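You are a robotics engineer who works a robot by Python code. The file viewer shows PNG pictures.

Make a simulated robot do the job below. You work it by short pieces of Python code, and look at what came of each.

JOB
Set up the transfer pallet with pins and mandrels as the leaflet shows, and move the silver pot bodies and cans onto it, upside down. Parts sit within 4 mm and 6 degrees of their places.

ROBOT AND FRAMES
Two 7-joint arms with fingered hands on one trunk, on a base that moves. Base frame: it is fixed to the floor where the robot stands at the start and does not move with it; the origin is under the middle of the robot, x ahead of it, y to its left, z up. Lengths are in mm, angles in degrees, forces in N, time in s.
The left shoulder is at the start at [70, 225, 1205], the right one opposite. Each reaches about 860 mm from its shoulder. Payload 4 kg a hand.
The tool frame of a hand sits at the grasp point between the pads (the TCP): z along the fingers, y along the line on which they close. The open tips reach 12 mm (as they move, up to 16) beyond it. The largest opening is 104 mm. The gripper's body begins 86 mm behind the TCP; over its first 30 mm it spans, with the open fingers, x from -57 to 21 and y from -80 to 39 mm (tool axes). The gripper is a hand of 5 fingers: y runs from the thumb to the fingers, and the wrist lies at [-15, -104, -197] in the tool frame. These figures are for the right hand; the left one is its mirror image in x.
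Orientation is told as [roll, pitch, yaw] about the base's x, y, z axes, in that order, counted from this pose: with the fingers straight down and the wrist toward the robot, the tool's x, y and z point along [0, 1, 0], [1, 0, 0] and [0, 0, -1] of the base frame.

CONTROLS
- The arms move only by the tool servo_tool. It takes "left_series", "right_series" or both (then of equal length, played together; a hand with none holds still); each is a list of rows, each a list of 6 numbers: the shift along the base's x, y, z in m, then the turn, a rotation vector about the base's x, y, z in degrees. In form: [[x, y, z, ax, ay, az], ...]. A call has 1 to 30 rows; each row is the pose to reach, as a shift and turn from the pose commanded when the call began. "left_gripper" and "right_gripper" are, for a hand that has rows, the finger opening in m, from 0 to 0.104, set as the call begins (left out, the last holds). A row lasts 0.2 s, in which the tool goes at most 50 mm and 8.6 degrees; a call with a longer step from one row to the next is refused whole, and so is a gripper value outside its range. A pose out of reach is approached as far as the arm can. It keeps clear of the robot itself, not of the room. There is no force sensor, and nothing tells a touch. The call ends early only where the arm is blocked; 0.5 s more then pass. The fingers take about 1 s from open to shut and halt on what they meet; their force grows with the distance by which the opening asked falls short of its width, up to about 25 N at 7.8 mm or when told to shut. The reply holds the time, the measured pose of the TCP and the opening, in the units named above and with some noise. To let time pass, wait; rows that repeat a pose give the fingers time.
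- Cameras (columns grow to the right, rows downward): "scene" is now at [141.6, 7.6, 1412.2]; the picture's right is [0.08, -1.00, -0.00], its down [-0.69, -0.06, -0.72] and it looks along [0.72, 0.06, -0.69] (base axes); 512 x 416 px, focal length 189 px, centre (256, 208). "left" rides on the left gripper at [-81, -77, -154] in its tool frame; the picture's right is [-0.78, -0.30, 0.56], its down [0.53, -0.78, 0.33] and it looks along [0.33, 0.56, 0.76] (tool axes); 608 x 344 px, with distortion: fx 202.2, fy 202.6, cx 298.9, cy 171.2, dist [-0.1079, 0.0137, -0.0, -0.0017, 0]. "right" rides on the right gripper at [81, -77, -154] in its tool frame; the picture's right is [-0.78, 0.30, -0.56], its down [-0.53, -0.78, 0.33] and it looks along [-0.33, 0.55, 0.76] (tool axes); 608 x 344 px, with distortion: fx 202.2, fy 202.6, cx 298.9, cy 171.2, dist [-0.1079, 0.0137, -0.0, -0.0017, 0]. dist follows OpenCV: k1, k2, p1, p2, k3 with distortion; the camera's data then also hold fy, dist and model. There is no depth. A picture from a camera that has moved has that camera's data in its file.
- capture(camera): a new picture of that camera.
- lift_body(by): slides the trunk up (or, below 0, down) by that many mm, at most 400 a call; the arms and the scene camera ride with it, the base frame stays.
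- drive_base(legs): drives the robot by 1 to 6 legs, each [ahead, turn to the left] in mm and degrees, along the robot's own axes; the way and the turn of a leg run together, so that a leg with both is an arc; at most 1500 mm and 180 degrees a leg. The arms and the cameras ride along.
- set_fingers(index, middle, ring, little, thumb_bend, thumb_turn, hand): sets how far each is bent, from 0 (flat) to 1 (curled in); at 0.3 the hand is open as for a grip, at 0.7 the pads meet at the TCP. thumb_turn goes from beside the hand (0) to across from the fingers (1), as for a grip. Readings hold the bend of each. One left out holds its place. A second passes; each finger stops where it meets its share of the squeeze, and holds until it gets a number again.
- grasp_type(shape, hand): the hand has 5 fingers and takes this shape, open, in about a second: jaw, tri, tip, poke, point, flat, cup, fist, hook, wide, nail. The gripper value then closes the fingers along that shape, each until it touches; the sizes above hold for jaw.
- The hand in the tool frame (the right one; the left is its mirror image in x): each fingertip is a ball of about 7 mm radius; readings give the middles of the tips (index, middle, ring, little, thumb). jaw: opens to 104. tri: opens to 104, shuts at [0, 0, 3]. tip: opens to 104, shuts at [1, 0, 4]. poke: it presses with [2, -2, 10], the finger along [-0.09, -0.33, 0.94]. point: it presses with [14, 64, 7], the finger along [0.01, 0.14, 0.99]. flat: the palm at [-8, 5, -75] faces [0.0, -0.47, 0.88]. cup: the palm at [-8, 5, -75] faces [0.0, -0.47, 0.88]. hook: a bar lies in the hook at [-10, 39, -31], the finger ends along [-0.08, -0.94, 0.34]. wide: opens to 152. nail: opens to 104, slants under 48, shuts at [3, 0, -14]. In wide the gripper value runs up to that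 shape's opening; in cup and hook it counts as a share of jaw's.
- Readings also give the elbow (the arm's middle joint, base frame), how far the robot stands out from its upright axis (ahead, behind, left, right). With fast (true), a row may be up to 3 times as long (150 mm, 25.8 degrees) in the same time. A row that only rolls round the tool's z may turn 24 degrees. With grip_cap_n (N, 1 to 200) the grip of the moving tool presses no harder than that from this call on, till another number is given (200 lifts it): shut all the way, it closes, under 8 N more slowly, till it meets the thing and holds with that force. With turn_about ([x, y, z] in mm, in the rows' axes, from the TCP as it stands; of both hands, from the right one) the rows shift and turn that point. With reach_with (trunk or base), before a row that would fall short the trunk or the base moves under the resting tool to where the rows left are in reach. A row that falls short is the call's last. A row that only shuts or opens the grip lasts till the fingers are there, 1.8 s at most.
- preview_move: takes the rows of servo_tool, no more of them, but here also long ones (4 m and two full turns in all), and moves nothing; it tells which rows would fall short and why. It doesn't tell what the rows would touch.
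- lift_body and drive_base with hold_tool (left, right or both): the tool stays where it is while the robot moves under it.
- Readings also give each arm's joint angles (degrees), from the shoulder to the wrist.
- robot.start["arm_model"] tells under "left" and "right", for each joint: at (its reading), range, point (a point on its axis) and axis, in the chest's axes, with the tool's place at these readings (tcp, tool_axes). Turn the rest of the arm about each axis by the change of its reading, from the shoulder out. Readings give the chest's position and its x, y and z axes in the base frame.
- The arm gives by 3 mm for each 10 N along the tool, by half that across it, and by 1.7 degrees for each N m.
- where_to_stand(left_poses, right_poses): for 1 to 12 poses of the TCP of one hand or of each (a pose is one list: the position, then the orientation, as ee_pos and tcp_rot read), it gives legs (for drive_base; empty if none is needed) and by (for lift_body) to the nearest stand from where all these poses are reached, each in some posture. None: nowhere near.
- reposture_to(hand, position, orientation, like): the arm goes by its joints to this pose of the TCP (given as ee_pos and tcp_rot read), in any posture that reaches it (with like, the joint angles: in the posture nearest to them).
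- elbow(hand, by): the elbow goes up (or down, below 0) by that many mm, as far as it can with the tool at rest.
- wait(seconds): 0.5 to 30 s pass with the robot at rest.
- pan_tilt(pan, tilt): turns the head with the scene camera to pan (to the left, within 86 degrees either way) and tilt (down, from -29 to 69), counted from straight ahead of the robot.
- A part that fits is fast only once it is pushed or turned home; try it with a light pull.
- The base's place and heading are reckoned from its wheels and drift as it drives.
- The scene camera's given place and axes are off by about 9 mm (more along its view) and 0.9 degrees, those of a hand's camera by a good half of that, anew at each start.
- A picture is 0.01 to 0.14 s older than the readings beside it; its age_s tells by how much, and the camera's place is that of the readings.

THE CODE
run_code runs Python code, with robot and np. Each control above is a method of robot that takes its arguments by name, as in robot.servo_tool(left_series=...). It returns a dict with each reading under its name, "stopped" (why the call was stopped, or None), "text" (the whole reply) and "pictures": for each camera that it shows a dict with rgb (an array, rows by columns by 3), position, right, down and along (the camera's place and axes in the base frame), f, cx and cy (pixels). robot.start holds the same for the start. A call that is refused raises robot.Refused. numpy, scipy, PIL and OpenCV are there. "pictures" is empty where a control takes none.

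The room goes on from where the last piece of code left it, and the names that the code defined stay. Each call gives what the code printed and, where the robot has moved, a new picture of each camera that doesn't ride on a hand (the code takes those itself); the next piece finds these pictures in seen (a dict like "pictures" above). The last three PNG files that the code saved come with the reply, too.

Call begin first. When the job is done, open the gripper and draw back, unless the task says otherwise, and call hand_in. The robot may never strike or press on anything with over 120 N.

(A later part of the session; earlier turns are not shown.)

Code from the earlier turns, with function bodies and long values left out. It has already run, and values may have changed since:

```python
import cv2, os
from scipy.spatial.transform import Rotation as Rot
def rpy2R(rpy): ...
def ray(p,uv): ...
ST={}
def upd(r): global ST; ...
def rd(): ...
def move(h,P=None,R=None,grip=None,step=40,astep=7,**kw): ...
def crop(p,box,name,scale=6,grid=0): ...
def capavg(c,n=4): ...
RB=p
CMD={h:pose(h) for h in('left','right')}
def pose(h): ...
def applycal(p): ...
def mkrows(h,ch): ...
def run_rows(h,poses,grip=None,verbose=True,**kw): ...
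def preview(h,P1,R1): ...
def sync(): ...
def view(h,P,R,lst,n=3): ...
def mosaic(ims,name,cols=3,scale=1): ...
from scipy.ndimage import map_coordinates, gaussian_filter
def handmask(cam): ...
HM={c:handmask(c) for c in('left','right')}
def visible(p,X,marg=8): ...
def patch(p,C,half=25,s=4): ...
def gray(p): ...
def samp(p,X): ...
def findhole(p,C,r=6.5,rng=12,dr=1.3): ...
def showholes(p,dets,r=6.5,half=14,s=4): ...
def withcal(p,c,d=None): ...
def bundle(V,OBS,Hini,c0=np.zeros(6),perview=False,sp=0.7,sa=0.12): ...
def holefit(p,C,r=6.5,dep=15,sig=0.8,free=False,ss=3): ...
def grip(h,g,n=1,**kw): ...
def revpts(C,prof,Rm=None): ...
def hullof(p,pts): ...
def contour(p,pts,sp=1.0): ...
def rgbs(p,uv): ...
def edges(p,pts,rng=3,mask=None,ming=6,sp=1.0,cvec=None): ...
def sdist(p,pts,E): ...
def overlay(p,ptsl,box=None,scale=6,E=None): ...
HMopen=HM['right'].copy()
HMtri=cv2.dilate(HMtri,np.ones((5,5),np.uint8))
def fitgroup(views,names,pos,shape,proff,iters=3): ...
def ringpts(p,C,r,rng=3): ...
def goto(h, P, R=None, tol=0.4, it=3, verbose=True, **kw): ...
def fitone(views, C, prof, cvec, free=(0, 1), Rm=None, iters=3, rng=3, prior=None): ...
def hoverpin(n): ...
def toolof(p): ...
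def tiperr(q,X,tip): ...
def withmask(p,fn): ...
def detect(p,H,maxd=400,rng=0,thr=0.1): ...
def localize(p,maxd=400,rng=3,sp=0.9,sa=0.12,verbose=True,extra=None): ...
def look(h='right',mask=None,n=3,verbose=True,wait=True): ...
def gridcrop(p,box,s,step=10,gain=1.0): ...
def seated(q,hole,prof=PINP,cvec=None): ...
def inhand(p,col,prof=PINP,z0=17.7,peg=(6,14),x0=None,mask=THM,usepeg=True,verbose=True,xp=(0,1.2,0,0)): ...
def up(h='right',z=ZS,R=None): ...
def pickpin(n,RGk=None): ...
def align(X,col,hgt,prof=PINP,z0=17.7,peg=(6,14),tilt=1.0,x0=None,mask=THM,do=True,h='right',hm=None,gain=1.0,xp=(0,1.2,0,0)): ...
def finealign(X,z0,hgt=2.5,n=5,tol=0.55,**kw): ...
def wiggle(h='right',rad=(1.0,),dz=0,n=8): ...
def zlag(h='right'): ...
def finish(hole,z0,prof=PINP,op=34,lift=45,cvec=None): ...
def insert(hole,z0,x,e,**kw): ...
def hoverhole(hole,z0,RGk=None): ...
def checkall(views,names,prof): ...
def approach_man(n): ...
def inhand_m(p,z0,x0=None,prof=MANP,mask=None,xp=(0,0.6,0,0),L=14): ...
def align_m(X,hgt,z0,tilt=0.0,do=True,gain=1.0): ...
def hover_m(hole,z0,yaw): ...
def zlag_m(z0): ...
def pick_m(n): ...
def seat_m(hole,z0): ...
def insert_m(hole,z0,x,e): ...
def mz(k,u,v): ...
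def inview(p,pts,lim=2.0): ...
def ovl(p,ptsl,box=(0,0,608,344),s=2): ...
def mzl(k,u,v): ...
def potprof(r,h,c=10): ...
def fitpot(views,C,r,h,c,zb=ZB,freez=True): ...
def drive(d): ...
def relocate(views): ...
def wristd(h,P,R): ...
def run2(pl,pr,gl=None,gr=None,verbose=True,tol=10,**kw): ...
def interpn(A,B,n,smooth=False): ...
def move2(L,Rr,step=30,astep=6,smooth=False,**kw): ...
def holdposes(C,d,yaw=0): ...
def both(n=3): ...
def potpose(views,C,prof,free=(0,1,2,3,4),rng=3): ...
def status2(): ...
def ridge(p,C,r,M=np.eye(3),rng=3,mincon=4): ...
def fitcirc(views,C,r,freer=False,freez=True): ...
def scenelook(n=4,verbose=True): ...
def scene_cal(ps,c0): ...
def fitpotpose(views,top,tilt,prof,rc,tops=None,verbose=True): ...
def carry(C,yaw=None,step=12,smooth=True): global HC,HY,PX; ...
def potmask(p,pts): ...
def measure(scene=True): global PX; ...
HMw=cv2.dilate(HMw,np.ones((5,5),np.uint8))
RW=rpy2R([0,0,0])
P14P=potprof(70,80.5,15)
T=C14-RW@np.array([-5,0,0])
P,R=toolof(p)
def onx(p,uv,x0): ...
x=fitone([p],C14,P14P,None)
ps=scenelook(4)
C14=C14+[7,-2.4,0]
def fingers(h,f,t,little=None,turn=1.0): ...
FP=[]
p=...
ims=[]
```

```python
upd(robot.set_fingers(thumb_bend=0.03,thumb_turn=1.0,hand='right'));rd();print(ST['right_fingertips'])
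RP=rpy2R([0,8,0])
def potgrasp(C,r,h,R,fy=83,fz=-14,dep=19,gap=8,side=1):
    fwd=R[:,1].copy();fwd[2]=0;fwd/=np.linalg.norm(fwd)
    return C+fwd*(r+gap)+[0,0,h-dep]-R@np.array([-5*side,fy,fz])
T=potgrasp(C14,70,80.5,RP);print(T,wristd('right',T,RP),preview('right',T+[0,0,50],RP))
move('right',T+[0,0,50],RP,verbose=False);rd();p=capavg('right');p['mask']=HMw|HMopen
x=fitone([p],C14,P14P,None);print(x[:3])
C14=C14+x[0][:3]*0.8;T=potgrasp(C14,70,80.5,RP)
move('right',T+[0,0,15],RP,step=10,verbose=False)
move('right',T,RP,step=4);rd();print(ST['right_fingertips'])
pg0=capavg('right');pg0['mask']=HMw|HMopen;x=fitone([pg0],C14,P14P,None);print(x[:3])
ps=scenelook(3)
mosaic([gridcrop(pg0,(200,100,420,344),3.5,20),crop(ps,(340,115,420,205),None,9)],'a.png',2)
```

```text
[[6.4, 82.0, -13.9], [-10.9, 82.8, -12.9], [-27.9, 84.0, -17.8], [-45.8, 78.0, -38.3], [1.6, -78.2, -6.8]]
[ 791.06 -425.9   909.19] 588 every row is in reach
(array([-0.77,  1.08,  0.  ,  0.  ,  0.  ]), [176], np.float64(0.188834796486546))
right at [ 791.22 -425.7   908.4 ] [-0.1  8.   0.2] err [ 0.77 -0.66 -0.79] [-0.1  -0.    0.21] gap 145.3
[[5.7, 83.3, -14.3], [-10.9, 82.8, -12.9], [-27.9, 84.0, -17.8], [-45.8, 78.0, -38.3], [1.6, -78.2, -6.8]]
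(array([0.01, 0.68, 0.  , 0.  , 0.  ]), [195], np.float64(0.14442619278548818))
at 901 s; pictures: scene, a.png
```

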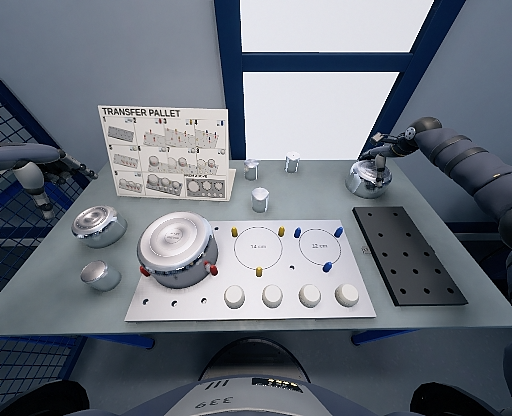

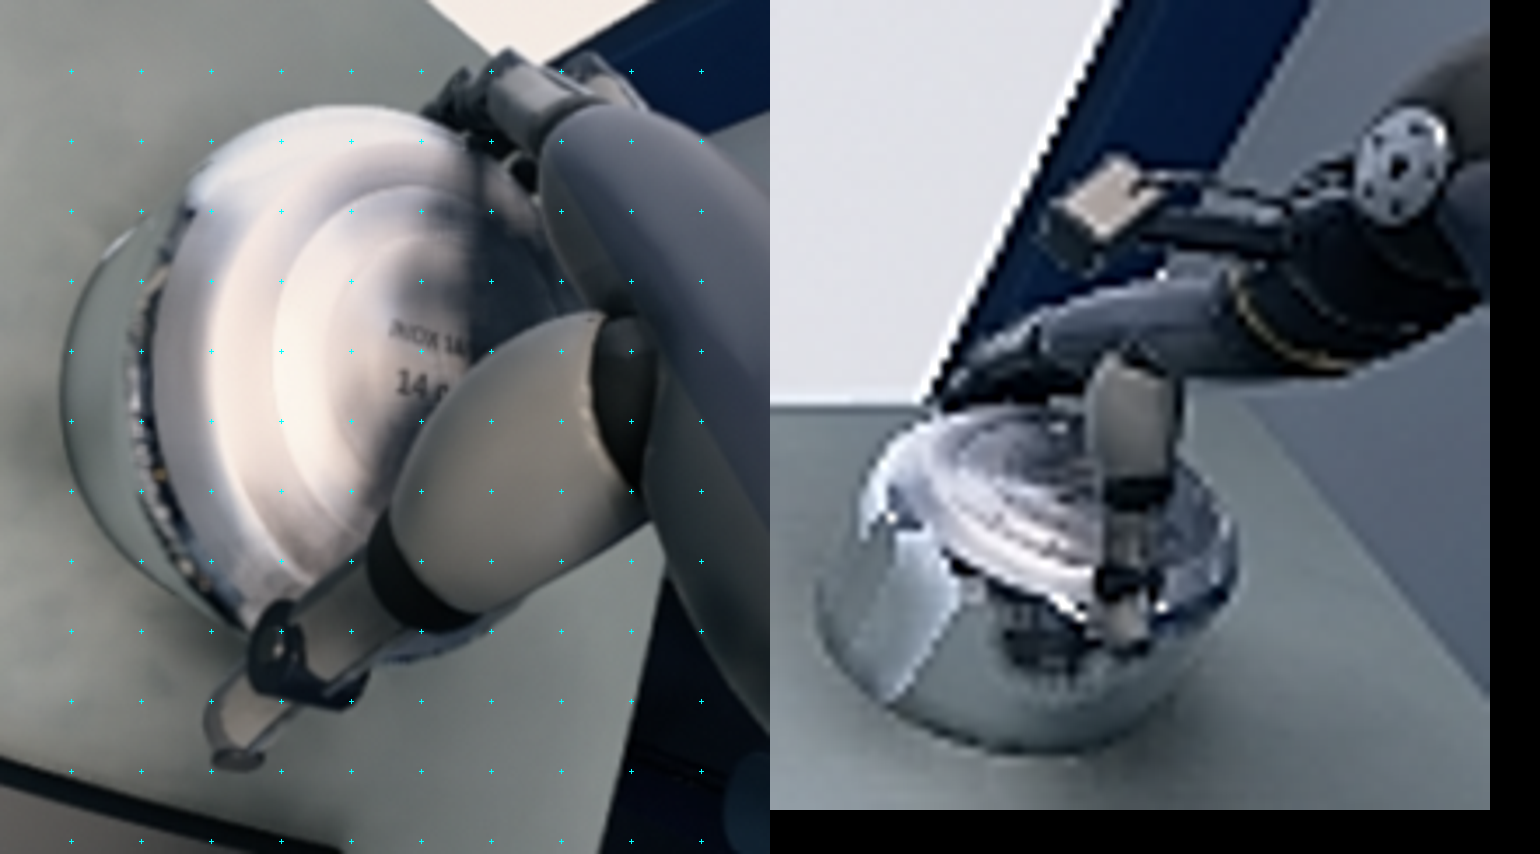

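```python
upd(robot.set_fingers(thumb_bend=0.6,thumb_turn=1.0,hand='right'));robot.wait(seconds=1);rd()
print(ST['right_fingertips'],ST['right_bend'],pose('right')[0]-CMD['right'][0])
HMg=HMw|HMopen
def potinhand(h,C,prof,tilt=(0,0),mask=None,scene=True,loc=False,verbose=True,prior=(20,20,20,10,10)):
    rd();p=capavg(h);m=HMg if mask is None else mask;p['mask']=m
    if loc:
        p['mask']=potmask(p,revpts(C,prof));p,d=localize(p,sp=1.2,sa=0.15,verbose=verbose);p['mask']=m
    vs=[p]+([scenelook(3)] if scene else [])
    Rm=Rot.from_rotvec([tilt[0],tilt[1],0],degrees=True).as_matrix()
    x,ne,res,ims=fitone(vs,np.array(C,float),prof,None,free=(0,1,2,3,4),Rm=Rm,iters=4,prior=prior)
    Cn=C+x[:3];tn=np.array(tilt)+x[3:];P,R=toolof(p);M=Rot.from_rotvec([tn[0],tn[1],0],degrees=True).as_matrix()
    top=Cn+M[:,2]*prof[-1][1]
    if verbose:print('base',Cn,'tilt',tn,'top in tool',R.T@(top-P),ne,round(res,2))
    return Cn,tn,[cv2.resize(i,(600,600)) for i in ims],p
Cn,tn,ims,pg1=potinhand('right',C14+[3,0,0],P14P)
mosaic([gridcrop(pg1,(200,100,420,344),3,20)]+ims,'a.png',3)
```

```text
[[5.9, 86.6, -18.0], [-11.7, 89.8, -17.1], [-29.0, 86.6, -18.2], [-45.8, 78.0, -38.3], [-2.7, -52.3, 3.8]] [0.1, 0.11, 0.1, 0.0, 0.1, 1.0] [ 0.95 -0.4   7.41]
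base [ 798.15 -429.34  848.58] tilt [ 4.43 10.03] top in tool [-11.27  17.77 -12.45] [47, 103] 0.4
at 905 s; pictures: scene, a.png
```

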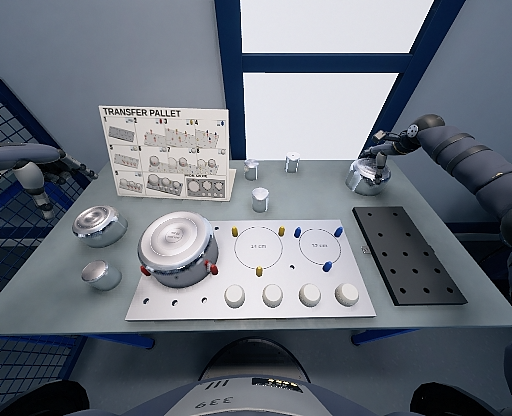

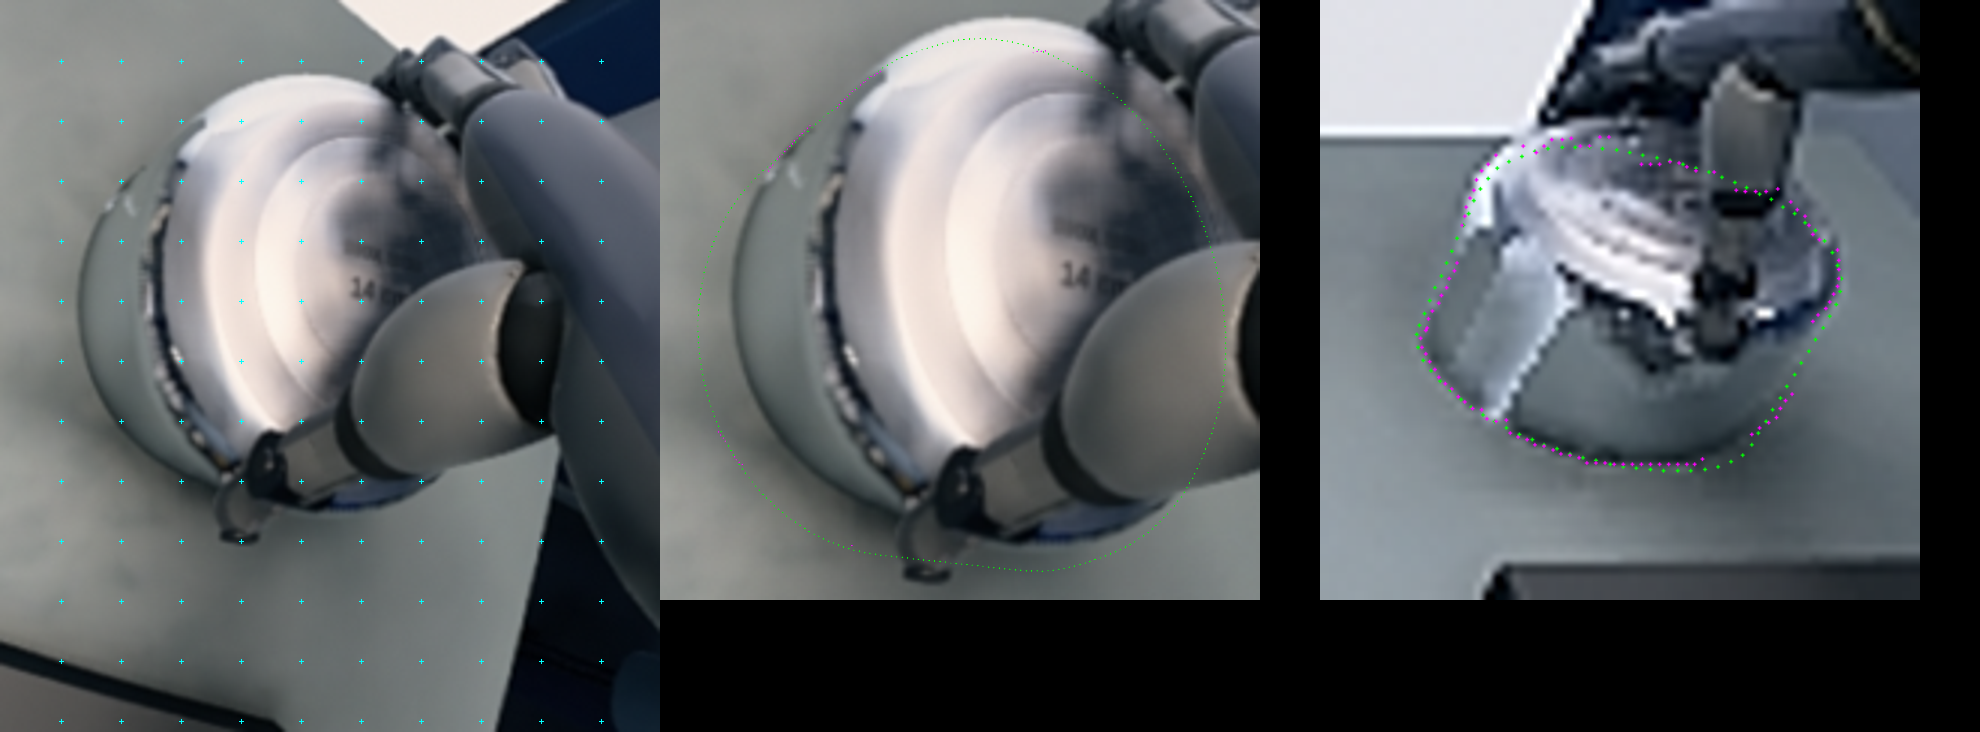

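```python
def coarse(p,C,prof,rng=16,st=2):
    best=None
    for dx in np.arange(-rng,rng+.1,st):
        for dy in np.arange(-rng,rng+.1,st):
            c,n=contour(p,revpts(C+[dx,dy,0],prof)[::2],3);ok=(c[:,0]>3)&(c[:,0]<604)&(c[:,1]>3)&(c[:,1]<340);c=c[ok];n=n[ok]
            ok=p['mask'][c[:,1].astype(int),c[:,0].astype(int)]==0;c=c[ok];n=n[ok]
            g=gray(p);a=map_coordinates(g,(c+n).T[::-1],order=1)-map_coordinates(g,(c-n).T[::-1],order=1)
            s=np.sqrt(np.abs(a)).mean()
            if best is None or s>best[0]:best=(s,dx,dy)
    return C+[best[1],best[2],0]
Cc_=coarse(pg1,C14+[5,0,0],P14P);print(Cc_)
Cn,tn,ims,pg1=potinhand('right',Cc_,P14P)
move('right',CMD['right'][0]+[0,0,15],step=2);robot.wait(seconds=1);rd();print(ST['right_fingertips'])
Cn2,tn2,ims2,pg2=potinhand('right',Cn+[0,0,6],P14P)
mosaic(ims+ims2,'a.png',2)
```

```text
[ 815.59 -436.04  850.  ]
base [ 814.86 -436.24  849.39] tilt [-1.34 -0.05] top in tool [-10.15  20.12 -15.02] [192, 120] 0.17
right at [ 791.11 -426.08  925.7 ] [0.  7.8 0.5] err [ 0.66 -1.04  1.51] [ 0.  -0.2  0.5] gap 116.8
[[4.7, 84.2, -15.9], [-11.5, 87.4, -15.5], [-27.7, 84.3, -17.9], [-45.8, 78.0, -38.3], [-3.4, -45.8, 4.0]]
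base [ 813.89 -435.2   850.09] tilt [ 0.54 -0.82] top in tool [-12.32  19.88  -7.14] [178, 128] 0.2
at 909 s; pictures: scene, a.png
```

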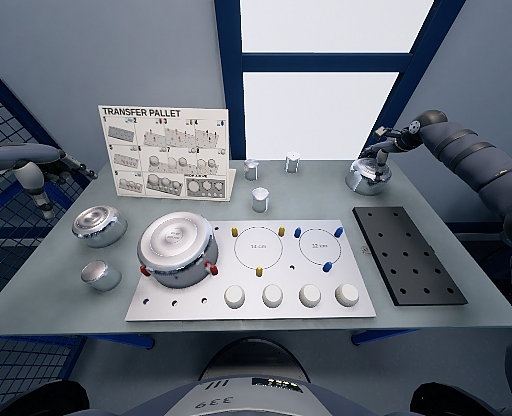

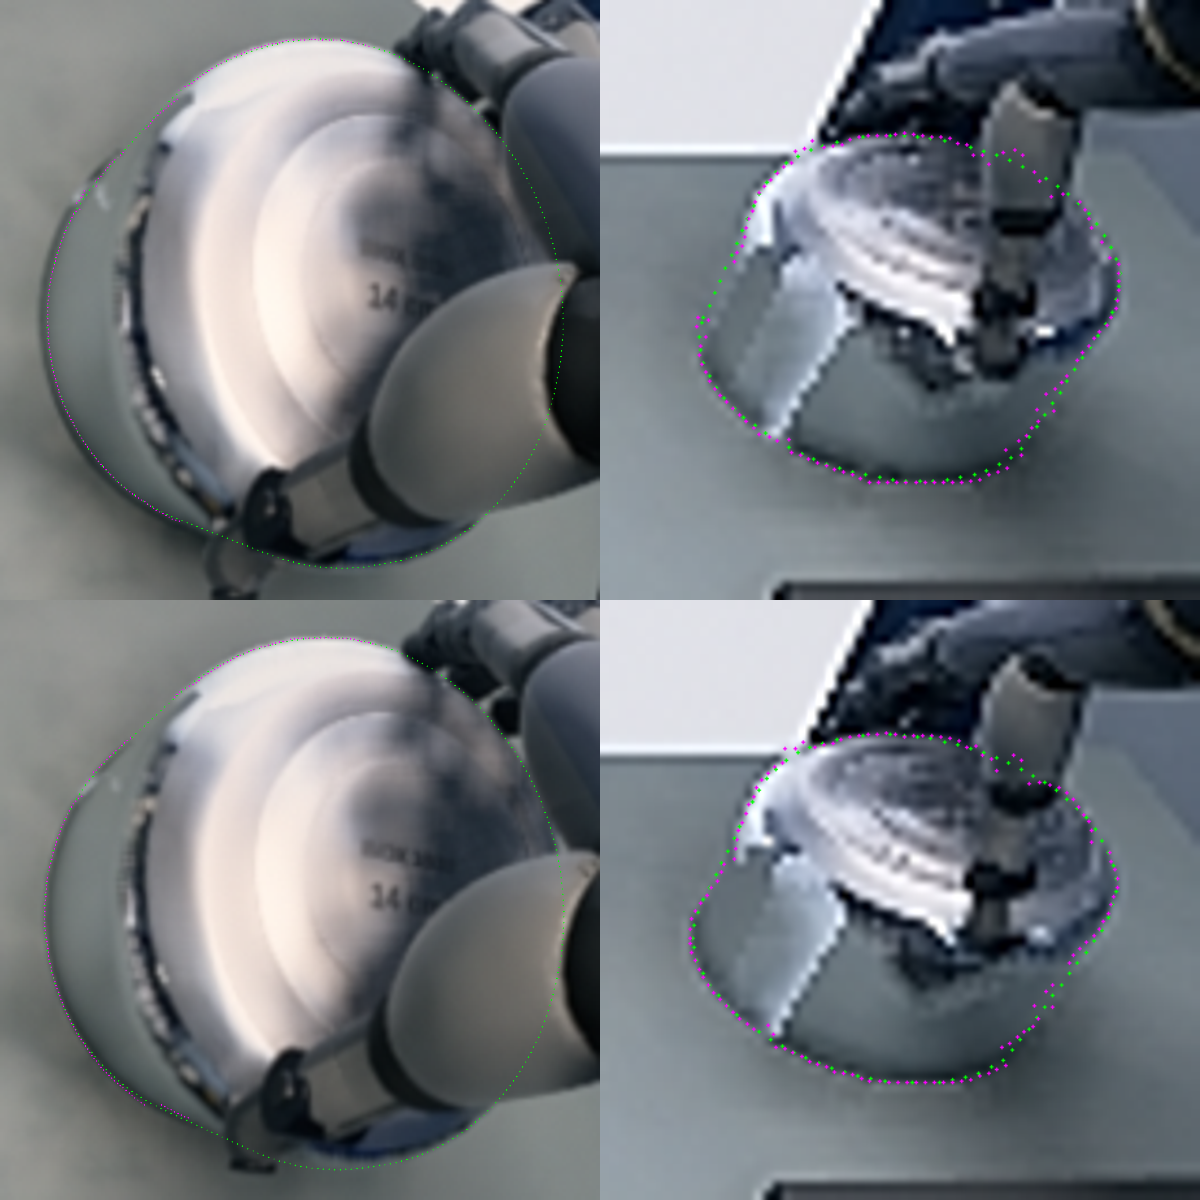

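```python
upd(robot.set_fingers(thumb_bend=0.0,thumb_turn=1.0,hand='right'))
move('right',CMD['right'][0]+[8,-5,35],step=8,verbose=False);rd();print(ST['right_fingertips'])
P14P=potprof(70,81,20)
C14,tn,ims,p=potinhand('right',np.array([814,-435.5,850]),P14P,prior=(20,20,0.3,0.2,0.2));C14[2]=850
C14=C14+fitone([p],C14,P14P,None)[0][:3];print(C14)
T=potgrasp(C14,70,81,RP,dep=29,gap=7);print(T,wristd('right',T,RP))
move('right',T+[0,0,45],RP,step=10,verbose=False)
for dz in(14,8,4,0):
    move('right',T+[0,0,dz],RP,step=4,verbose=False);rd();f=ST['right_fingertips'];print(dz,pose('right')[0]-CMD['right'][0],f[:3],f[4])
C14b,tn,ims,p=potinhand('right',C14,P14P,prior=(20,20,0.3,0.2,0.2))
mosaic(ims,'a.png',2)
```

```text
[[4.9, 84.4, -15.2], [-11.9, 87.3, -15.4], [-27.9, 84.3, -18.4], [-45.8, 78.0, -38.3], [2.1, -77.7, -6.4]]
base [ 811.43 -435.54  852.49] tilt [2.06 3.62] top in tool [-7.47 20.17 22.34] [187, 106] 0.13
[ 811.77 -436.51  850.  ]
[ 804.63 -431.51  899.69] 604
14 [ 1.6  -0.62 -1.39] [[4.9, 84.4, -15.2], [-11.9, 87.3, -15.4], [-27.9, 84.3, -18.4]] [2.1, -77.7, -6.4]
8 [ 0.42 -1.11 -0.89] [[4.9, 84.4, -15.2], [-11.9, 87.3, -15.4], [-27.9, 84.3, -18.4]] [2.1, -77.7, -6.4]
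4 [-0.38 -0.99 -1.59] [[4.9, 84.4, -15.2], [-11.9, 87.3, -15.4], [-27.9, 84.3, -18.4]] [1.8, -76.3, -6.0]
0 [1.17 0.44 1.21] [[4.9, 84.4, -15.2], [-11.9, 87.3, -15.4], [-27.9, 84.3, -18.4]] [0.7, -76.9, -7.0]
base [ 814.01 -437.16  853.17] tilt [1.72 1.95] top in tool [ -7.95   6.5  -35.33] [219, 120] 0.16
at 920 s; pictures: scene, a.png
```

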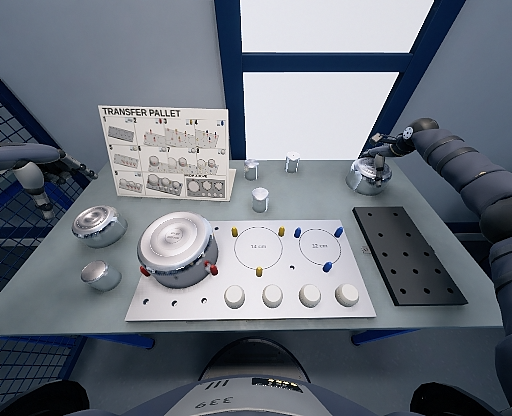

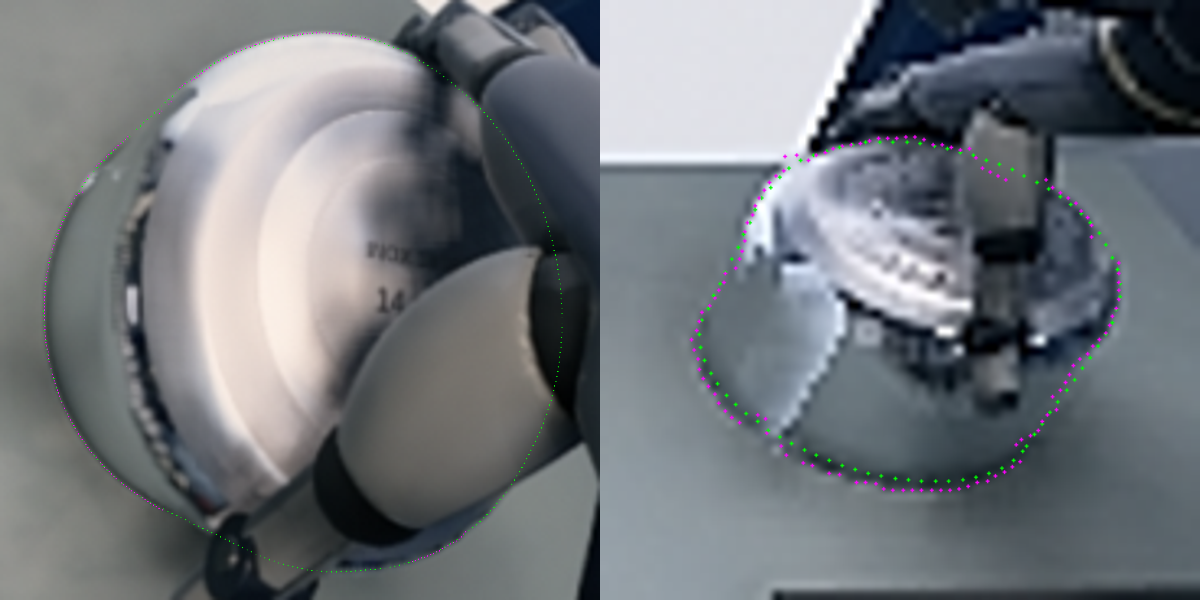

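```python
def thumb(h,t):
    upd(robot.set_fingers(thumb_bend=float(t),thumb_turn=1.0,hand=h));rd();f=ST[h+'_fingertips']
    l=pose(h)[0]-CMD[h][0];print(t,'lag',l,f[:3],f[4]);return l,np.array(f)
for t in(0.12,0.2,0.27):
    l,f=thumb('right',t)
    if l[2]>4:break
p=capavg('right');p['mask']=HMg
x=fitone([p],coarse(p,C14+[6,0,0],P14P,8),P14P,None);Cq=coarse(p,C14+[6,0,0],P14P,8)+x[0][:3];print(Cq,x[1:3])
mosaic([gridcrop(p,(200,100,420,344),3.5,20),crop(scenelook(3),(340,115,420,205),None,9)],'a.png',2)
```

```text
0.12 lag [ 1.55 -1.54 -0.69] [[5.5, 84.6, -16.8], [-11.9, 87.3, -15.4], [-27.9, 84.3, -18.4]] [-0.3, -74.6, -5.8]
0.2 lag [-2.54 -2.04  1.81] [[6.5, 88.7, -19.9], [-11.9, 88.5, -16.1], [-27.6, 86.4, -18.3]] [7.4, -66.1, -1.0]
0.27 lag [ 1.49 -1.73  1.11] [[6.5, 88.2, -19.0], [-12.2, 88.7, -15.7], [-28.2, 84.9, -17.7]] [12.5, -68.0, -1.7]
[ 819.21 -436.79  850.  ] ([185], np.float64(0.2508346592262569))
at 925 s; pictures: scene, a.png
```

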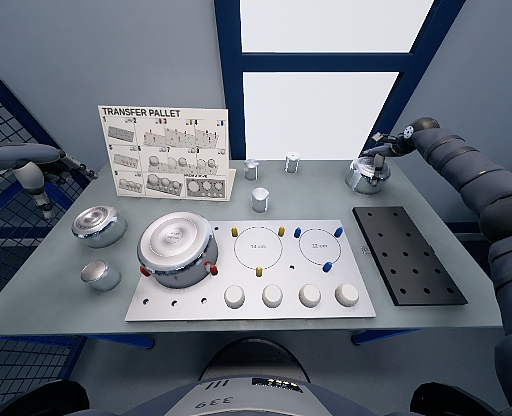

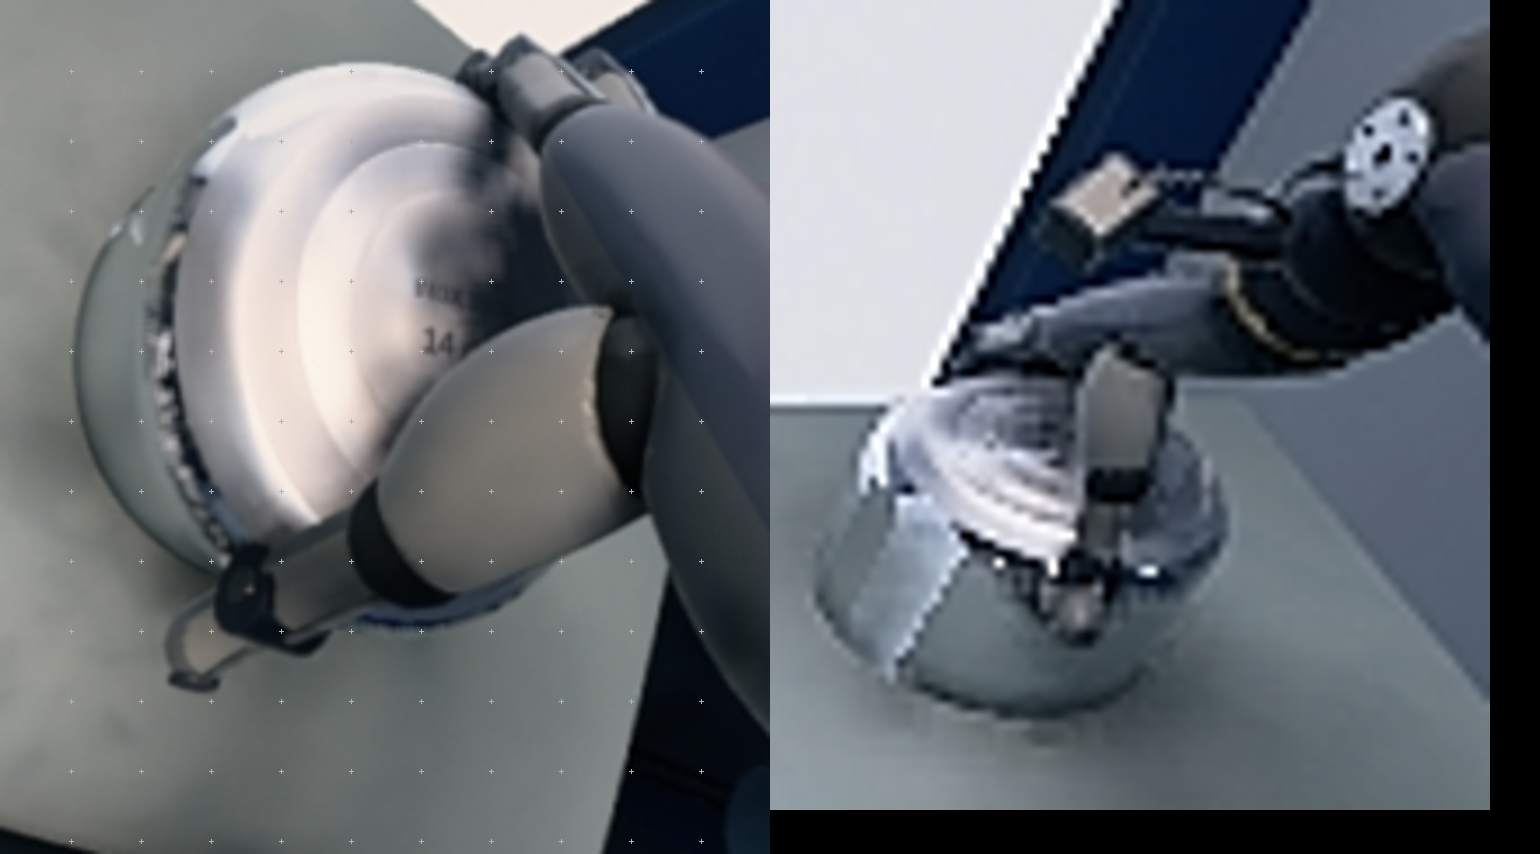

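```python
move('right',CMD['right'][0]+[0,0,9],step=2);robot.wait(seconds=1);rd();print(ST['right_fingertips'])
Cn2,tn2,ims2,pg2=potinhand('right',Cq+[0,0,3],P14P)
mosaic([gridcrop(pg2,(200,100,420,344),2.5,20)]+ims2,'a.png',3)
```

```text
right at [ 805.64 -430.92  909.2 ] [-0.   8.2  0.3] err [1.01 0.59 0.51] [-0.   0.2  0.3] gap 135.2
[[5.2, 87.0, -18.8], [-12.2, 88.7, -15.7], [-27.7, 83.2, -17.6], [-45.8, 78.0, -38.3], [8.9, -62.4, 0.6]]
base [ 816.73 -435.52  853.74] tilt [-0.9  -1.45] top in tool [ -2.79   7.08 -28.09] [187, 123] 0.18
at 929 s; pictures: scene, a.png
```

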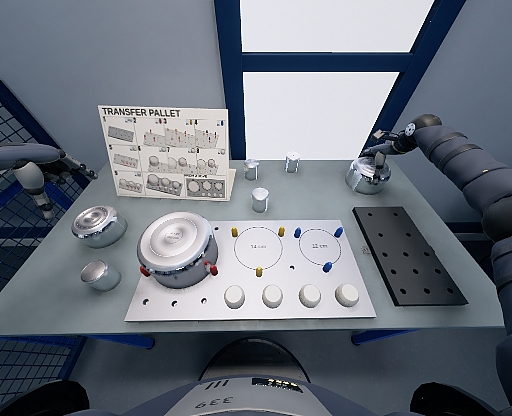

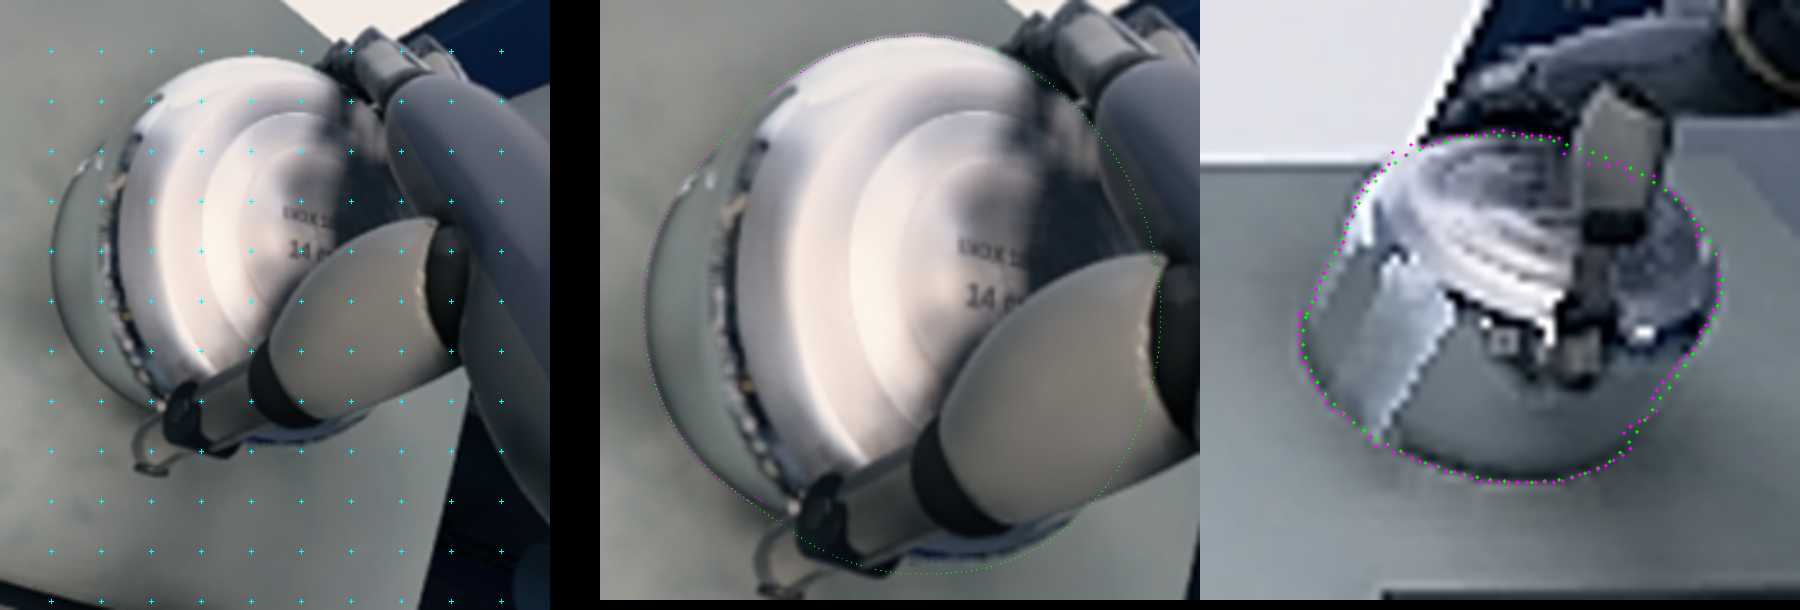

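```python
l,f=thumb('right',0.36)
Cn2,tn2,ims1,pg2=potinhand('right',Cn2,P14P,tn2)
move('right',CMD['right'][0]+[0,0,8],step=2);robot.wait(seconds=1);rd();print(ST['right_fingertips'])
Cn3,tn3,ims2,pg3=potinhand('right',Cn2+[0,0,4],P14P,tn2)
mosaic([gridcrop(pg2,(200,100,420,344),2.5,20)]+ims1+[gridcrop(pg3,(200,100,420,344),2.5,20)]+ims2,'a.png',3)
```

```text
0.36 lag [-0.72 -1.1   0.31] [[4.7, 88.3, -19.3], [-14.6, 89.7, -16.1], [-29.2, 85.4, -18.0]] [4.9, -62.2, 0.0]
base [ 817.81 -434.23  856.05] tilt [ 2.23 -3.75] top in tool [ -4.3    2.88 -29.57] [62, 114] 0.21
right at [ 805.19 -433.6   916.9 ] [0.2 7.9 0.3] err [ 0.56 -2.09  0.21] [ 0.2  -0.1   0.27] gap 126.6
[[3.8, 85.5, -18.2], [-14.0, 87.9, -15.4], [-29.2, 83.2, -16.9], [-45.8, 78.0, -38.3], [5.5, -55.2, 1.7]]
base [ 817.49 -432.59  857.08] tilt [ 5.41 -1.82] top in tool [ -7.71   6.91 -22.46] [107, 115] 0.35
at 934 s; pictures: scene, a.png
```

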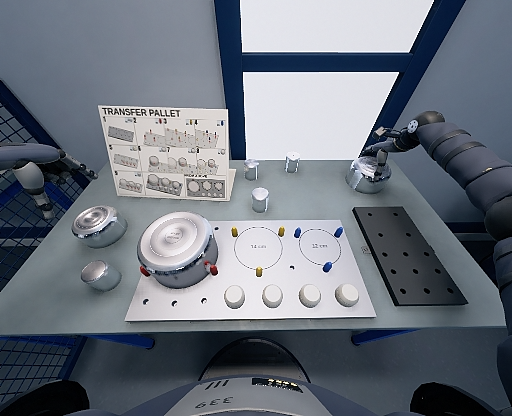

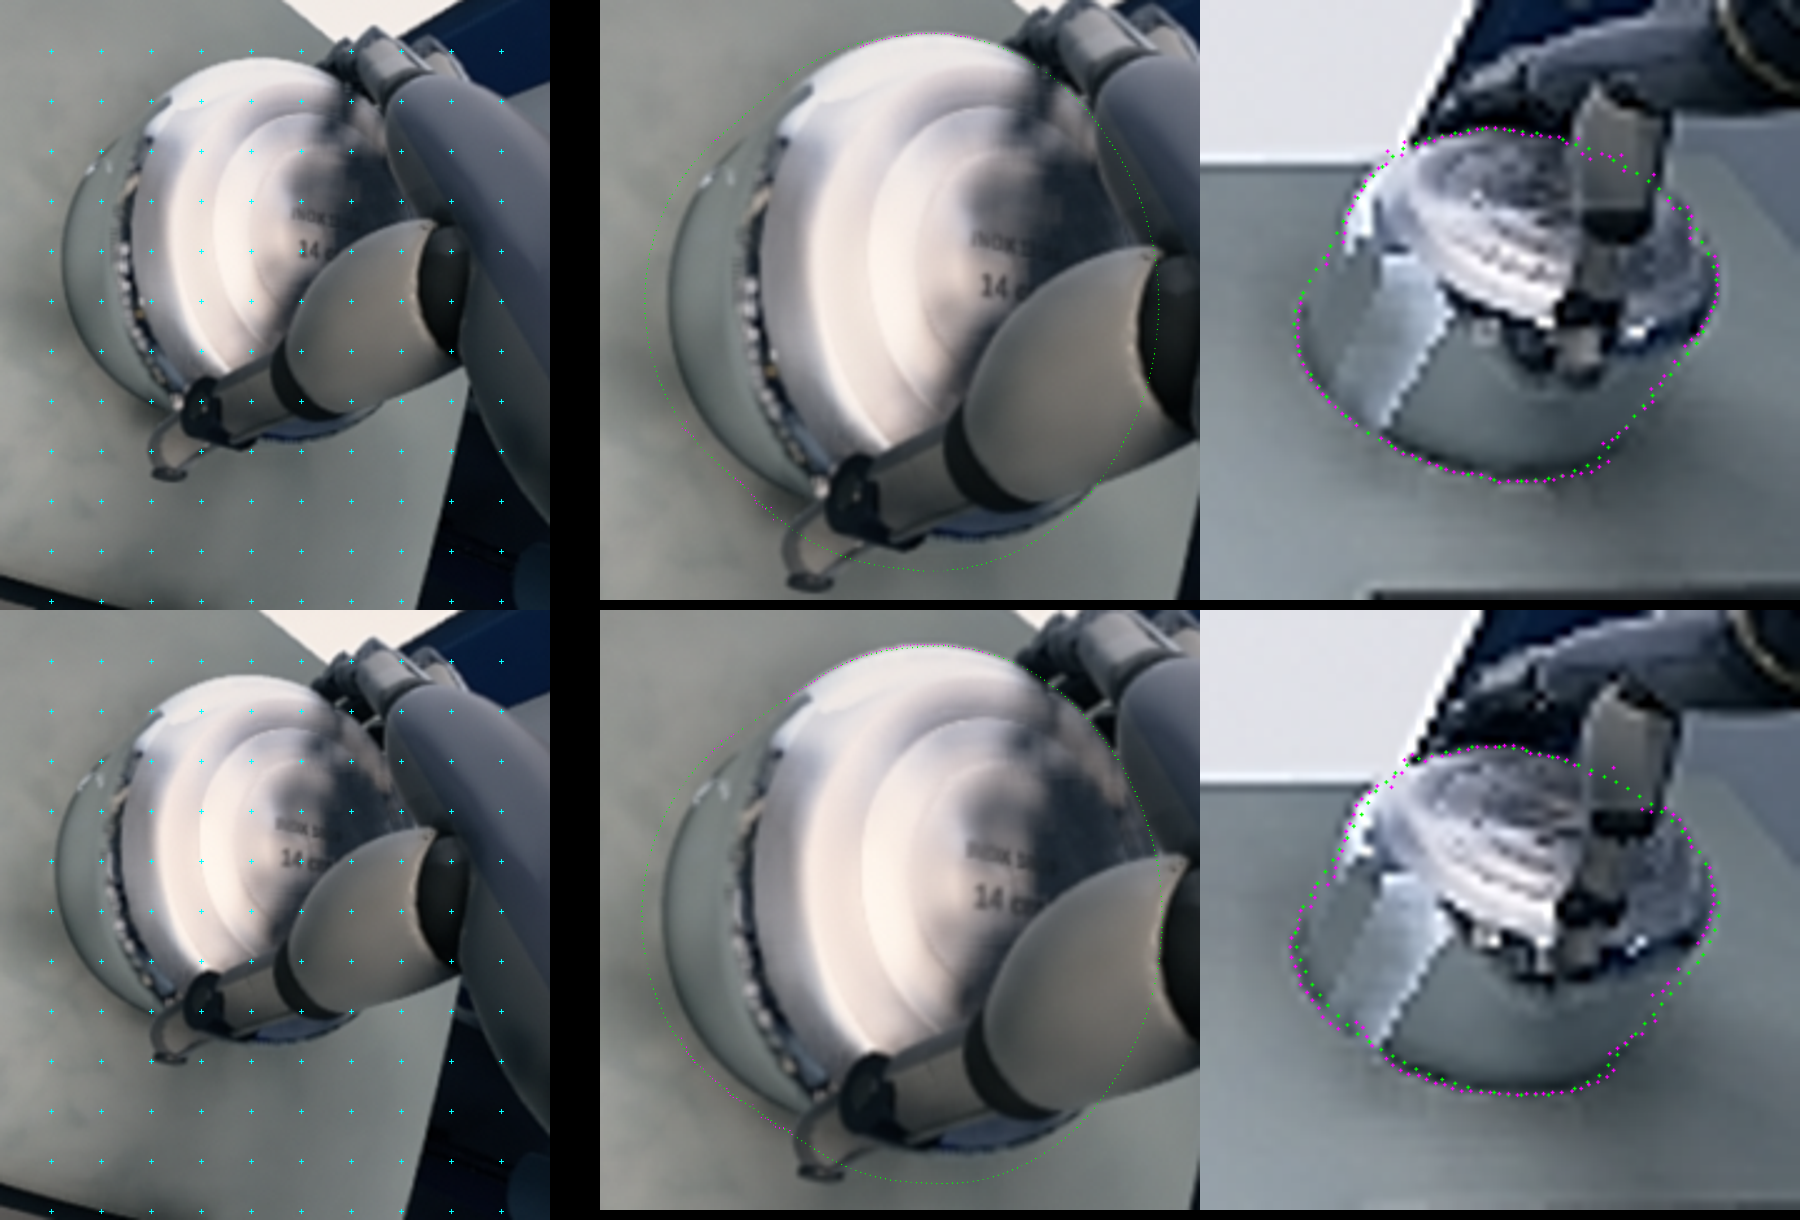

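```python
move('right',CMD['right'][0]+[0,0,-6],step=2,verbose=False)
thumb('right',0.0)
move('right',CMD['right'][0]+[3,0,25],step=6,verbose=False);rd()
p=capavg('right');p['mask']=HMg
Cq=coarse(p,np.array([817,-435,850.]),P14P,10);x=fitone([p],Cq,P14P,None);C14=Cq+x[0][:3];print(C14,x[1:3])
T=potgrasp(C14,70,81,RP,fy=85,fz=-16,dep=27,gap=6)+[0,-2,0];print(T,wristd('right',T,RP))
move('right',T+[0,0,15],RP,step=6,verbose=False)
move('right',T,RP,step=3)
thumb('right',0.17)
move('right',T+[-15,40,0],RP,step=5);rd()
p=capavg('right');p['mask']=HMg
Cq=coarse(p,C14+[-12,38,0],P14P,12);x=fitone([p],Cq,P14P,None);print(Cq+x[0][:3],Cq+x[0][:3]-CMD['right'][0],C14-T,x[1:3],ST['right_fingertips'])
mosaic(x[3],'a.png',1,0.5)
```

```text
0.0 lag [ 0.4  -2.67  0.01] [[3.8, 85.4, -19.3], [-13.7, 88.9, -16.8], [-28.7, 83.7, -18.3]] [17.3, -67.1, -2.7]
[ 821.45 -441.87  850.  ] ([157], np.float64(0.298150313473343))
[ 811.05 -438.87  899.99] 612
right at [ 811.75 -439.82  900.6 ] [-0.   8.1  0.2] err [ 0.7  -0.95  0.61] [-0.   0.1  0.2] gap 148.3
0.17 lag [ 0.81 -0.56  1.11] [[3.3, 85.1, -17.5], [-13.7, 88.9, -16.8], [-28.8, 82.9, -17.4]] [4.1, -71.4, -3.5]
right at [ 797.68 -400.29  898.9 ] [0.  8.2 0.2] err [ 1.63 -1.42 -1.09] [-0.   0.2  0.2] gap 140.4
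[ 797.48 -415.39  850.  ] [  1.44 -16.52 -49.99] [ 10.4   -3.   -49.99] ([40], np.float64(0.42719808998342756)) [[3.5, 83.7, -16.6], [-13.7, 88.9, -16.8], [-29.2, 84.3, -16.9], [-46.0, 77.9, -39.0], [6.7, -72.4, -3.0]]
at 945 s; pictures: scene, a.png
```

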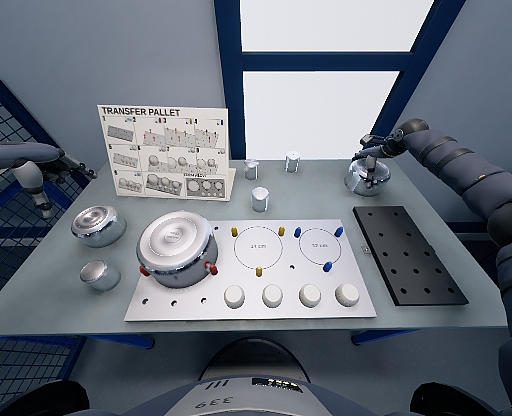

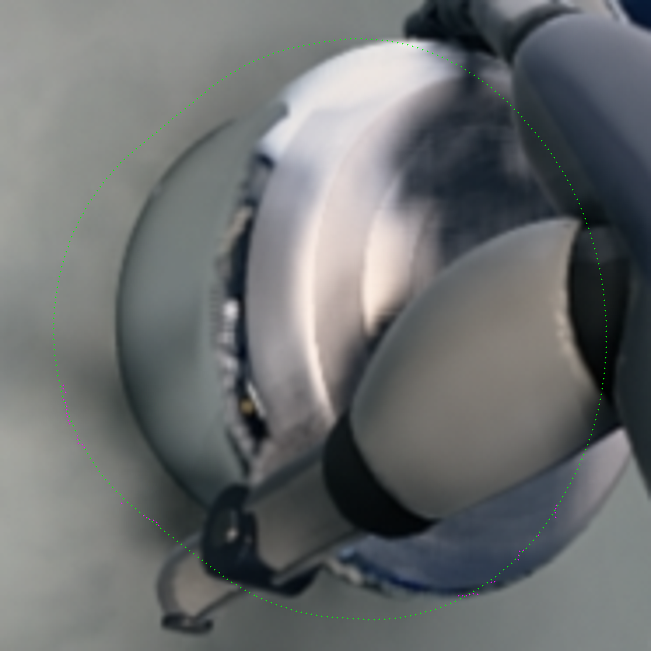

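```python
thumb('right',0.0)
move('right',CMD['right'][0]+[0,0,50],step=8,verbose=False)
upd(robot.grasp_type(shape='tip',hand='right'));grip('right',90,4)
move('right',[740,-450,1010],[0,0,0],verbose=False);rd()
p=capavg('right');p['mask']=HMopen|HMtri
Cq=coarse(p,np.array([810,-432,850.]),P14P,16);x=fitone([p],Cq,P14P,None);C14=Cq+x[0][:3];print(C14,x[1:3],ST['right_fingertips'])
for uv in[(720,157),(650,140),(755,140)]:
    d=ray(RB,np.array(uv)/2);o=np.array(RB['position'])
    print(uv,[np.round(o+d*(y-o[1])/d[1]) for y in(-150,-75,0,75,150)])
mosaic(x[3],'a.png',1,0.5)
```

```text
0.0 lag [ 1.75 -1.36 -0.99] [[3.5, 83.7, -16.6], [-13.7, 88.9, -16.8], [-29.2, 84.3, -16.9]] [3.3, -75.6, -6.1]
[ 808.73 -430.43  850.  ] ([254], np.float64(0.21120764946415704)) [[0.2, 51.3, 4.1], [-9.6, -4.5, -47.4], [-25.0, -7.6, -54.7], [-35.4, -8.1, -62.4], [-0.3, -52.9, 3.0]]
(720, 157) [array([ 232., -150., 1141.]), array([ 194.,  -75., 1107.]), array([ 155.,    0., 1074.]), array([ 117.,   75., 1040.]), array([  79.,  150., 1006.])]
(650, 140) [array([ 159., -150., 1077.]), array([ 106.,  -75., 1030.]), array([ 52.,   0., 984.]), array([ -1.,  75., 937.]), array([-55., 150., 890.])]
(755, 140) [array([ 242., -150., 1178.]), array([ 205.,  -75., 1152.]), array([ 169.,    0., 1126.]), array([ 133.,   75., 1100.]), array([  96.,  150., 1074.])]
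at 953 s; pictures: scene, a.png
```

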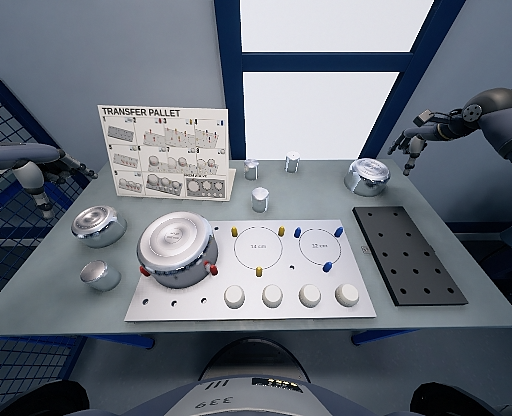

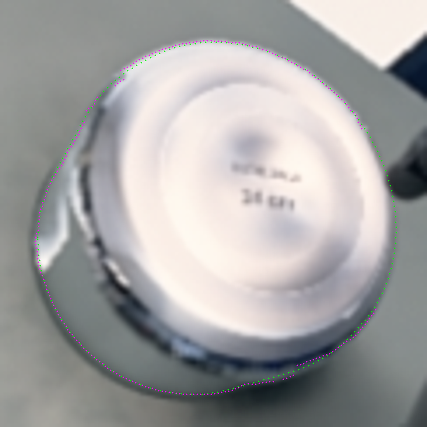

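```python
move('right',[660,-480,1020],[20,0,0],verbose=False)
drive(85)
def vpose(h,C,d,yaw,tilt):
    s=1 if h=='left' else -1;Z=Rot.from_euler('z',yaw,degrees=True).as_matrix();R=rpy2R([-s*tilt,0,0])
    return np.array(C,float)+Z@(np.array([0,s*d,0])-R@np.array([0,0,3.])),Z@R
Cp=np.r_[C14[:2],900]
A=vpose('right',Cp+[0,0,70],70,0,30);B=vpose('right',Cp,70,0,30);print(wristd('right',*A),wristd('right',*B),preview('right',*B)[:200])
move('right',*A);rd();p=capavg('right');p['mask']=HMopen|HMtri
x=fitone([p],C14,P14P,None);print(x[:3]);mosaic([ovl(p,[revpts(C14+x[0][:3],P14P)],s=2)],'a.png',1)
```

```text
None [302.3, -98.3, 16.0] [ 185.6    -1.26 1168.9 ]
594 602 every row is in reach
right at [ 809.19 -502.49  973.3 ] [29.9  0.2 -0. ] err [ 0.45 -0.56  0.7 ] [-0.1  0.2  0. ] gap 91.6
(array([1.69, 0.54, 0.  , 0.  , 0.  ]), [221], np.float64(0.24851585333550474))
at 958 s; pictures: scene, a.png
```

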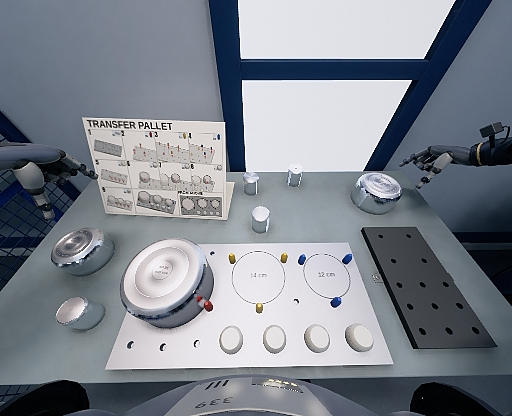

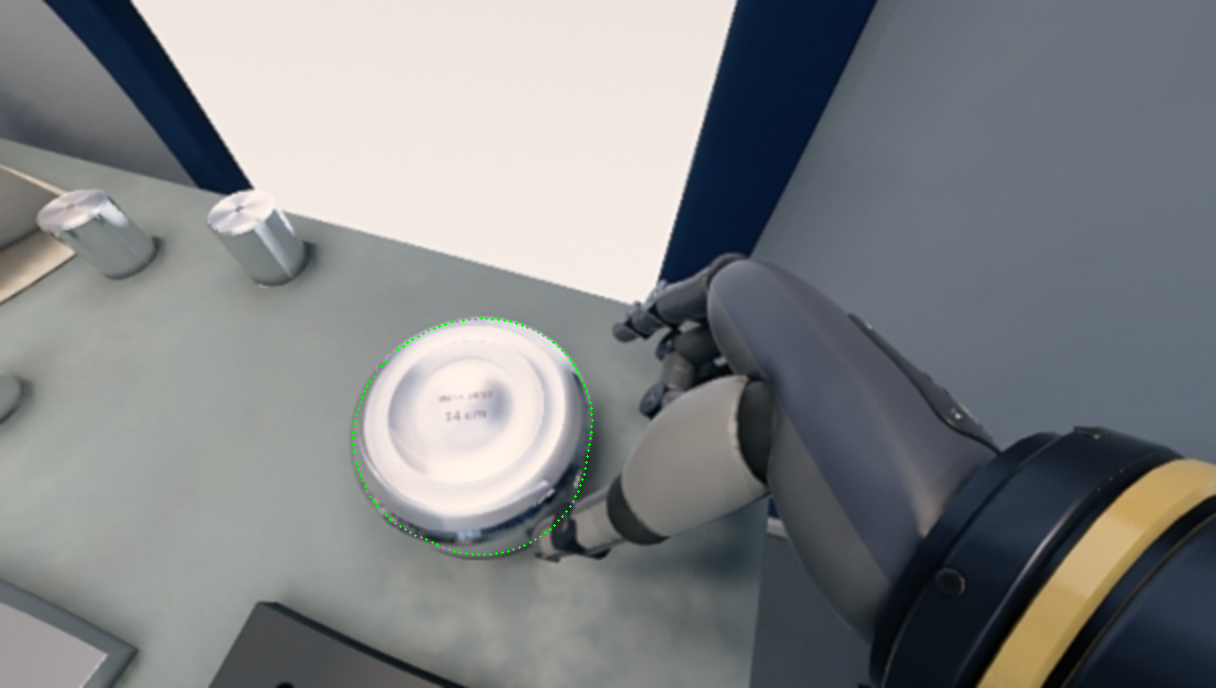

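```python
C14=C14+x[0][:3];Cp=np.r_[C14[:2],900]
move('right',*vpose('right',Cp,70,0,30),step=12,verbose=False)
move('right',*vpose('right',Cp,55,0,30),step=3,verbose=False)
def seepot(h,C,prof,rng=10):
    rd();p=capavg(h);p['mask']=(HMopen|HMtri) if h=='right' else HM['left']
    Cq=coarse(p,np.r_[C[:2],850.],prof,rng);x=fitone([p],Cq,prof,None);print('pot',Cq+x[0][:3],x[1:3]);return Cq+x[0][:3],p
W1=Cp+[-15,80,0]
move('right',*vpose('right',W1,55,6,30),step=7);C,p=seepot('right',W1,P14P)
mosaic([ovl(p,[revpts(C,P14P)],s=1.5)],'a.png',1)
if np.linalg.norm(C[:2]-W1[:2])<8:
    W2=np.array([735,-205,900.])
    move('right',*vpose('right',W2,55,16,30),step=7);C14,p2=seepot('right',W2,P14P)
    move('right',*vpose('right',W2,72,16,30),step=6,verbose=False)
    move('right',*vpose('right',W2+[0,0,90],75,5,35),step=15,verbose=False)
    mosaic([ovl(p,[revpts(C,P14P)],s=1.5),ovl(p2,[revpts(C14,P14P)],s=1.5)],'a.png',2)
```

```text
right at [ 801.86 -407.19  903.  ] [29.9  0.1  5.9] err [ 0.53 -1.11  0.4 ] [-0.11  0.09 -0.1 ] gap 89.6
pot [ 795.15 -341.03  850.  ] ([319], np.float64(0.3711350569939782))
at 964 s; pictures: scene, a.png
```

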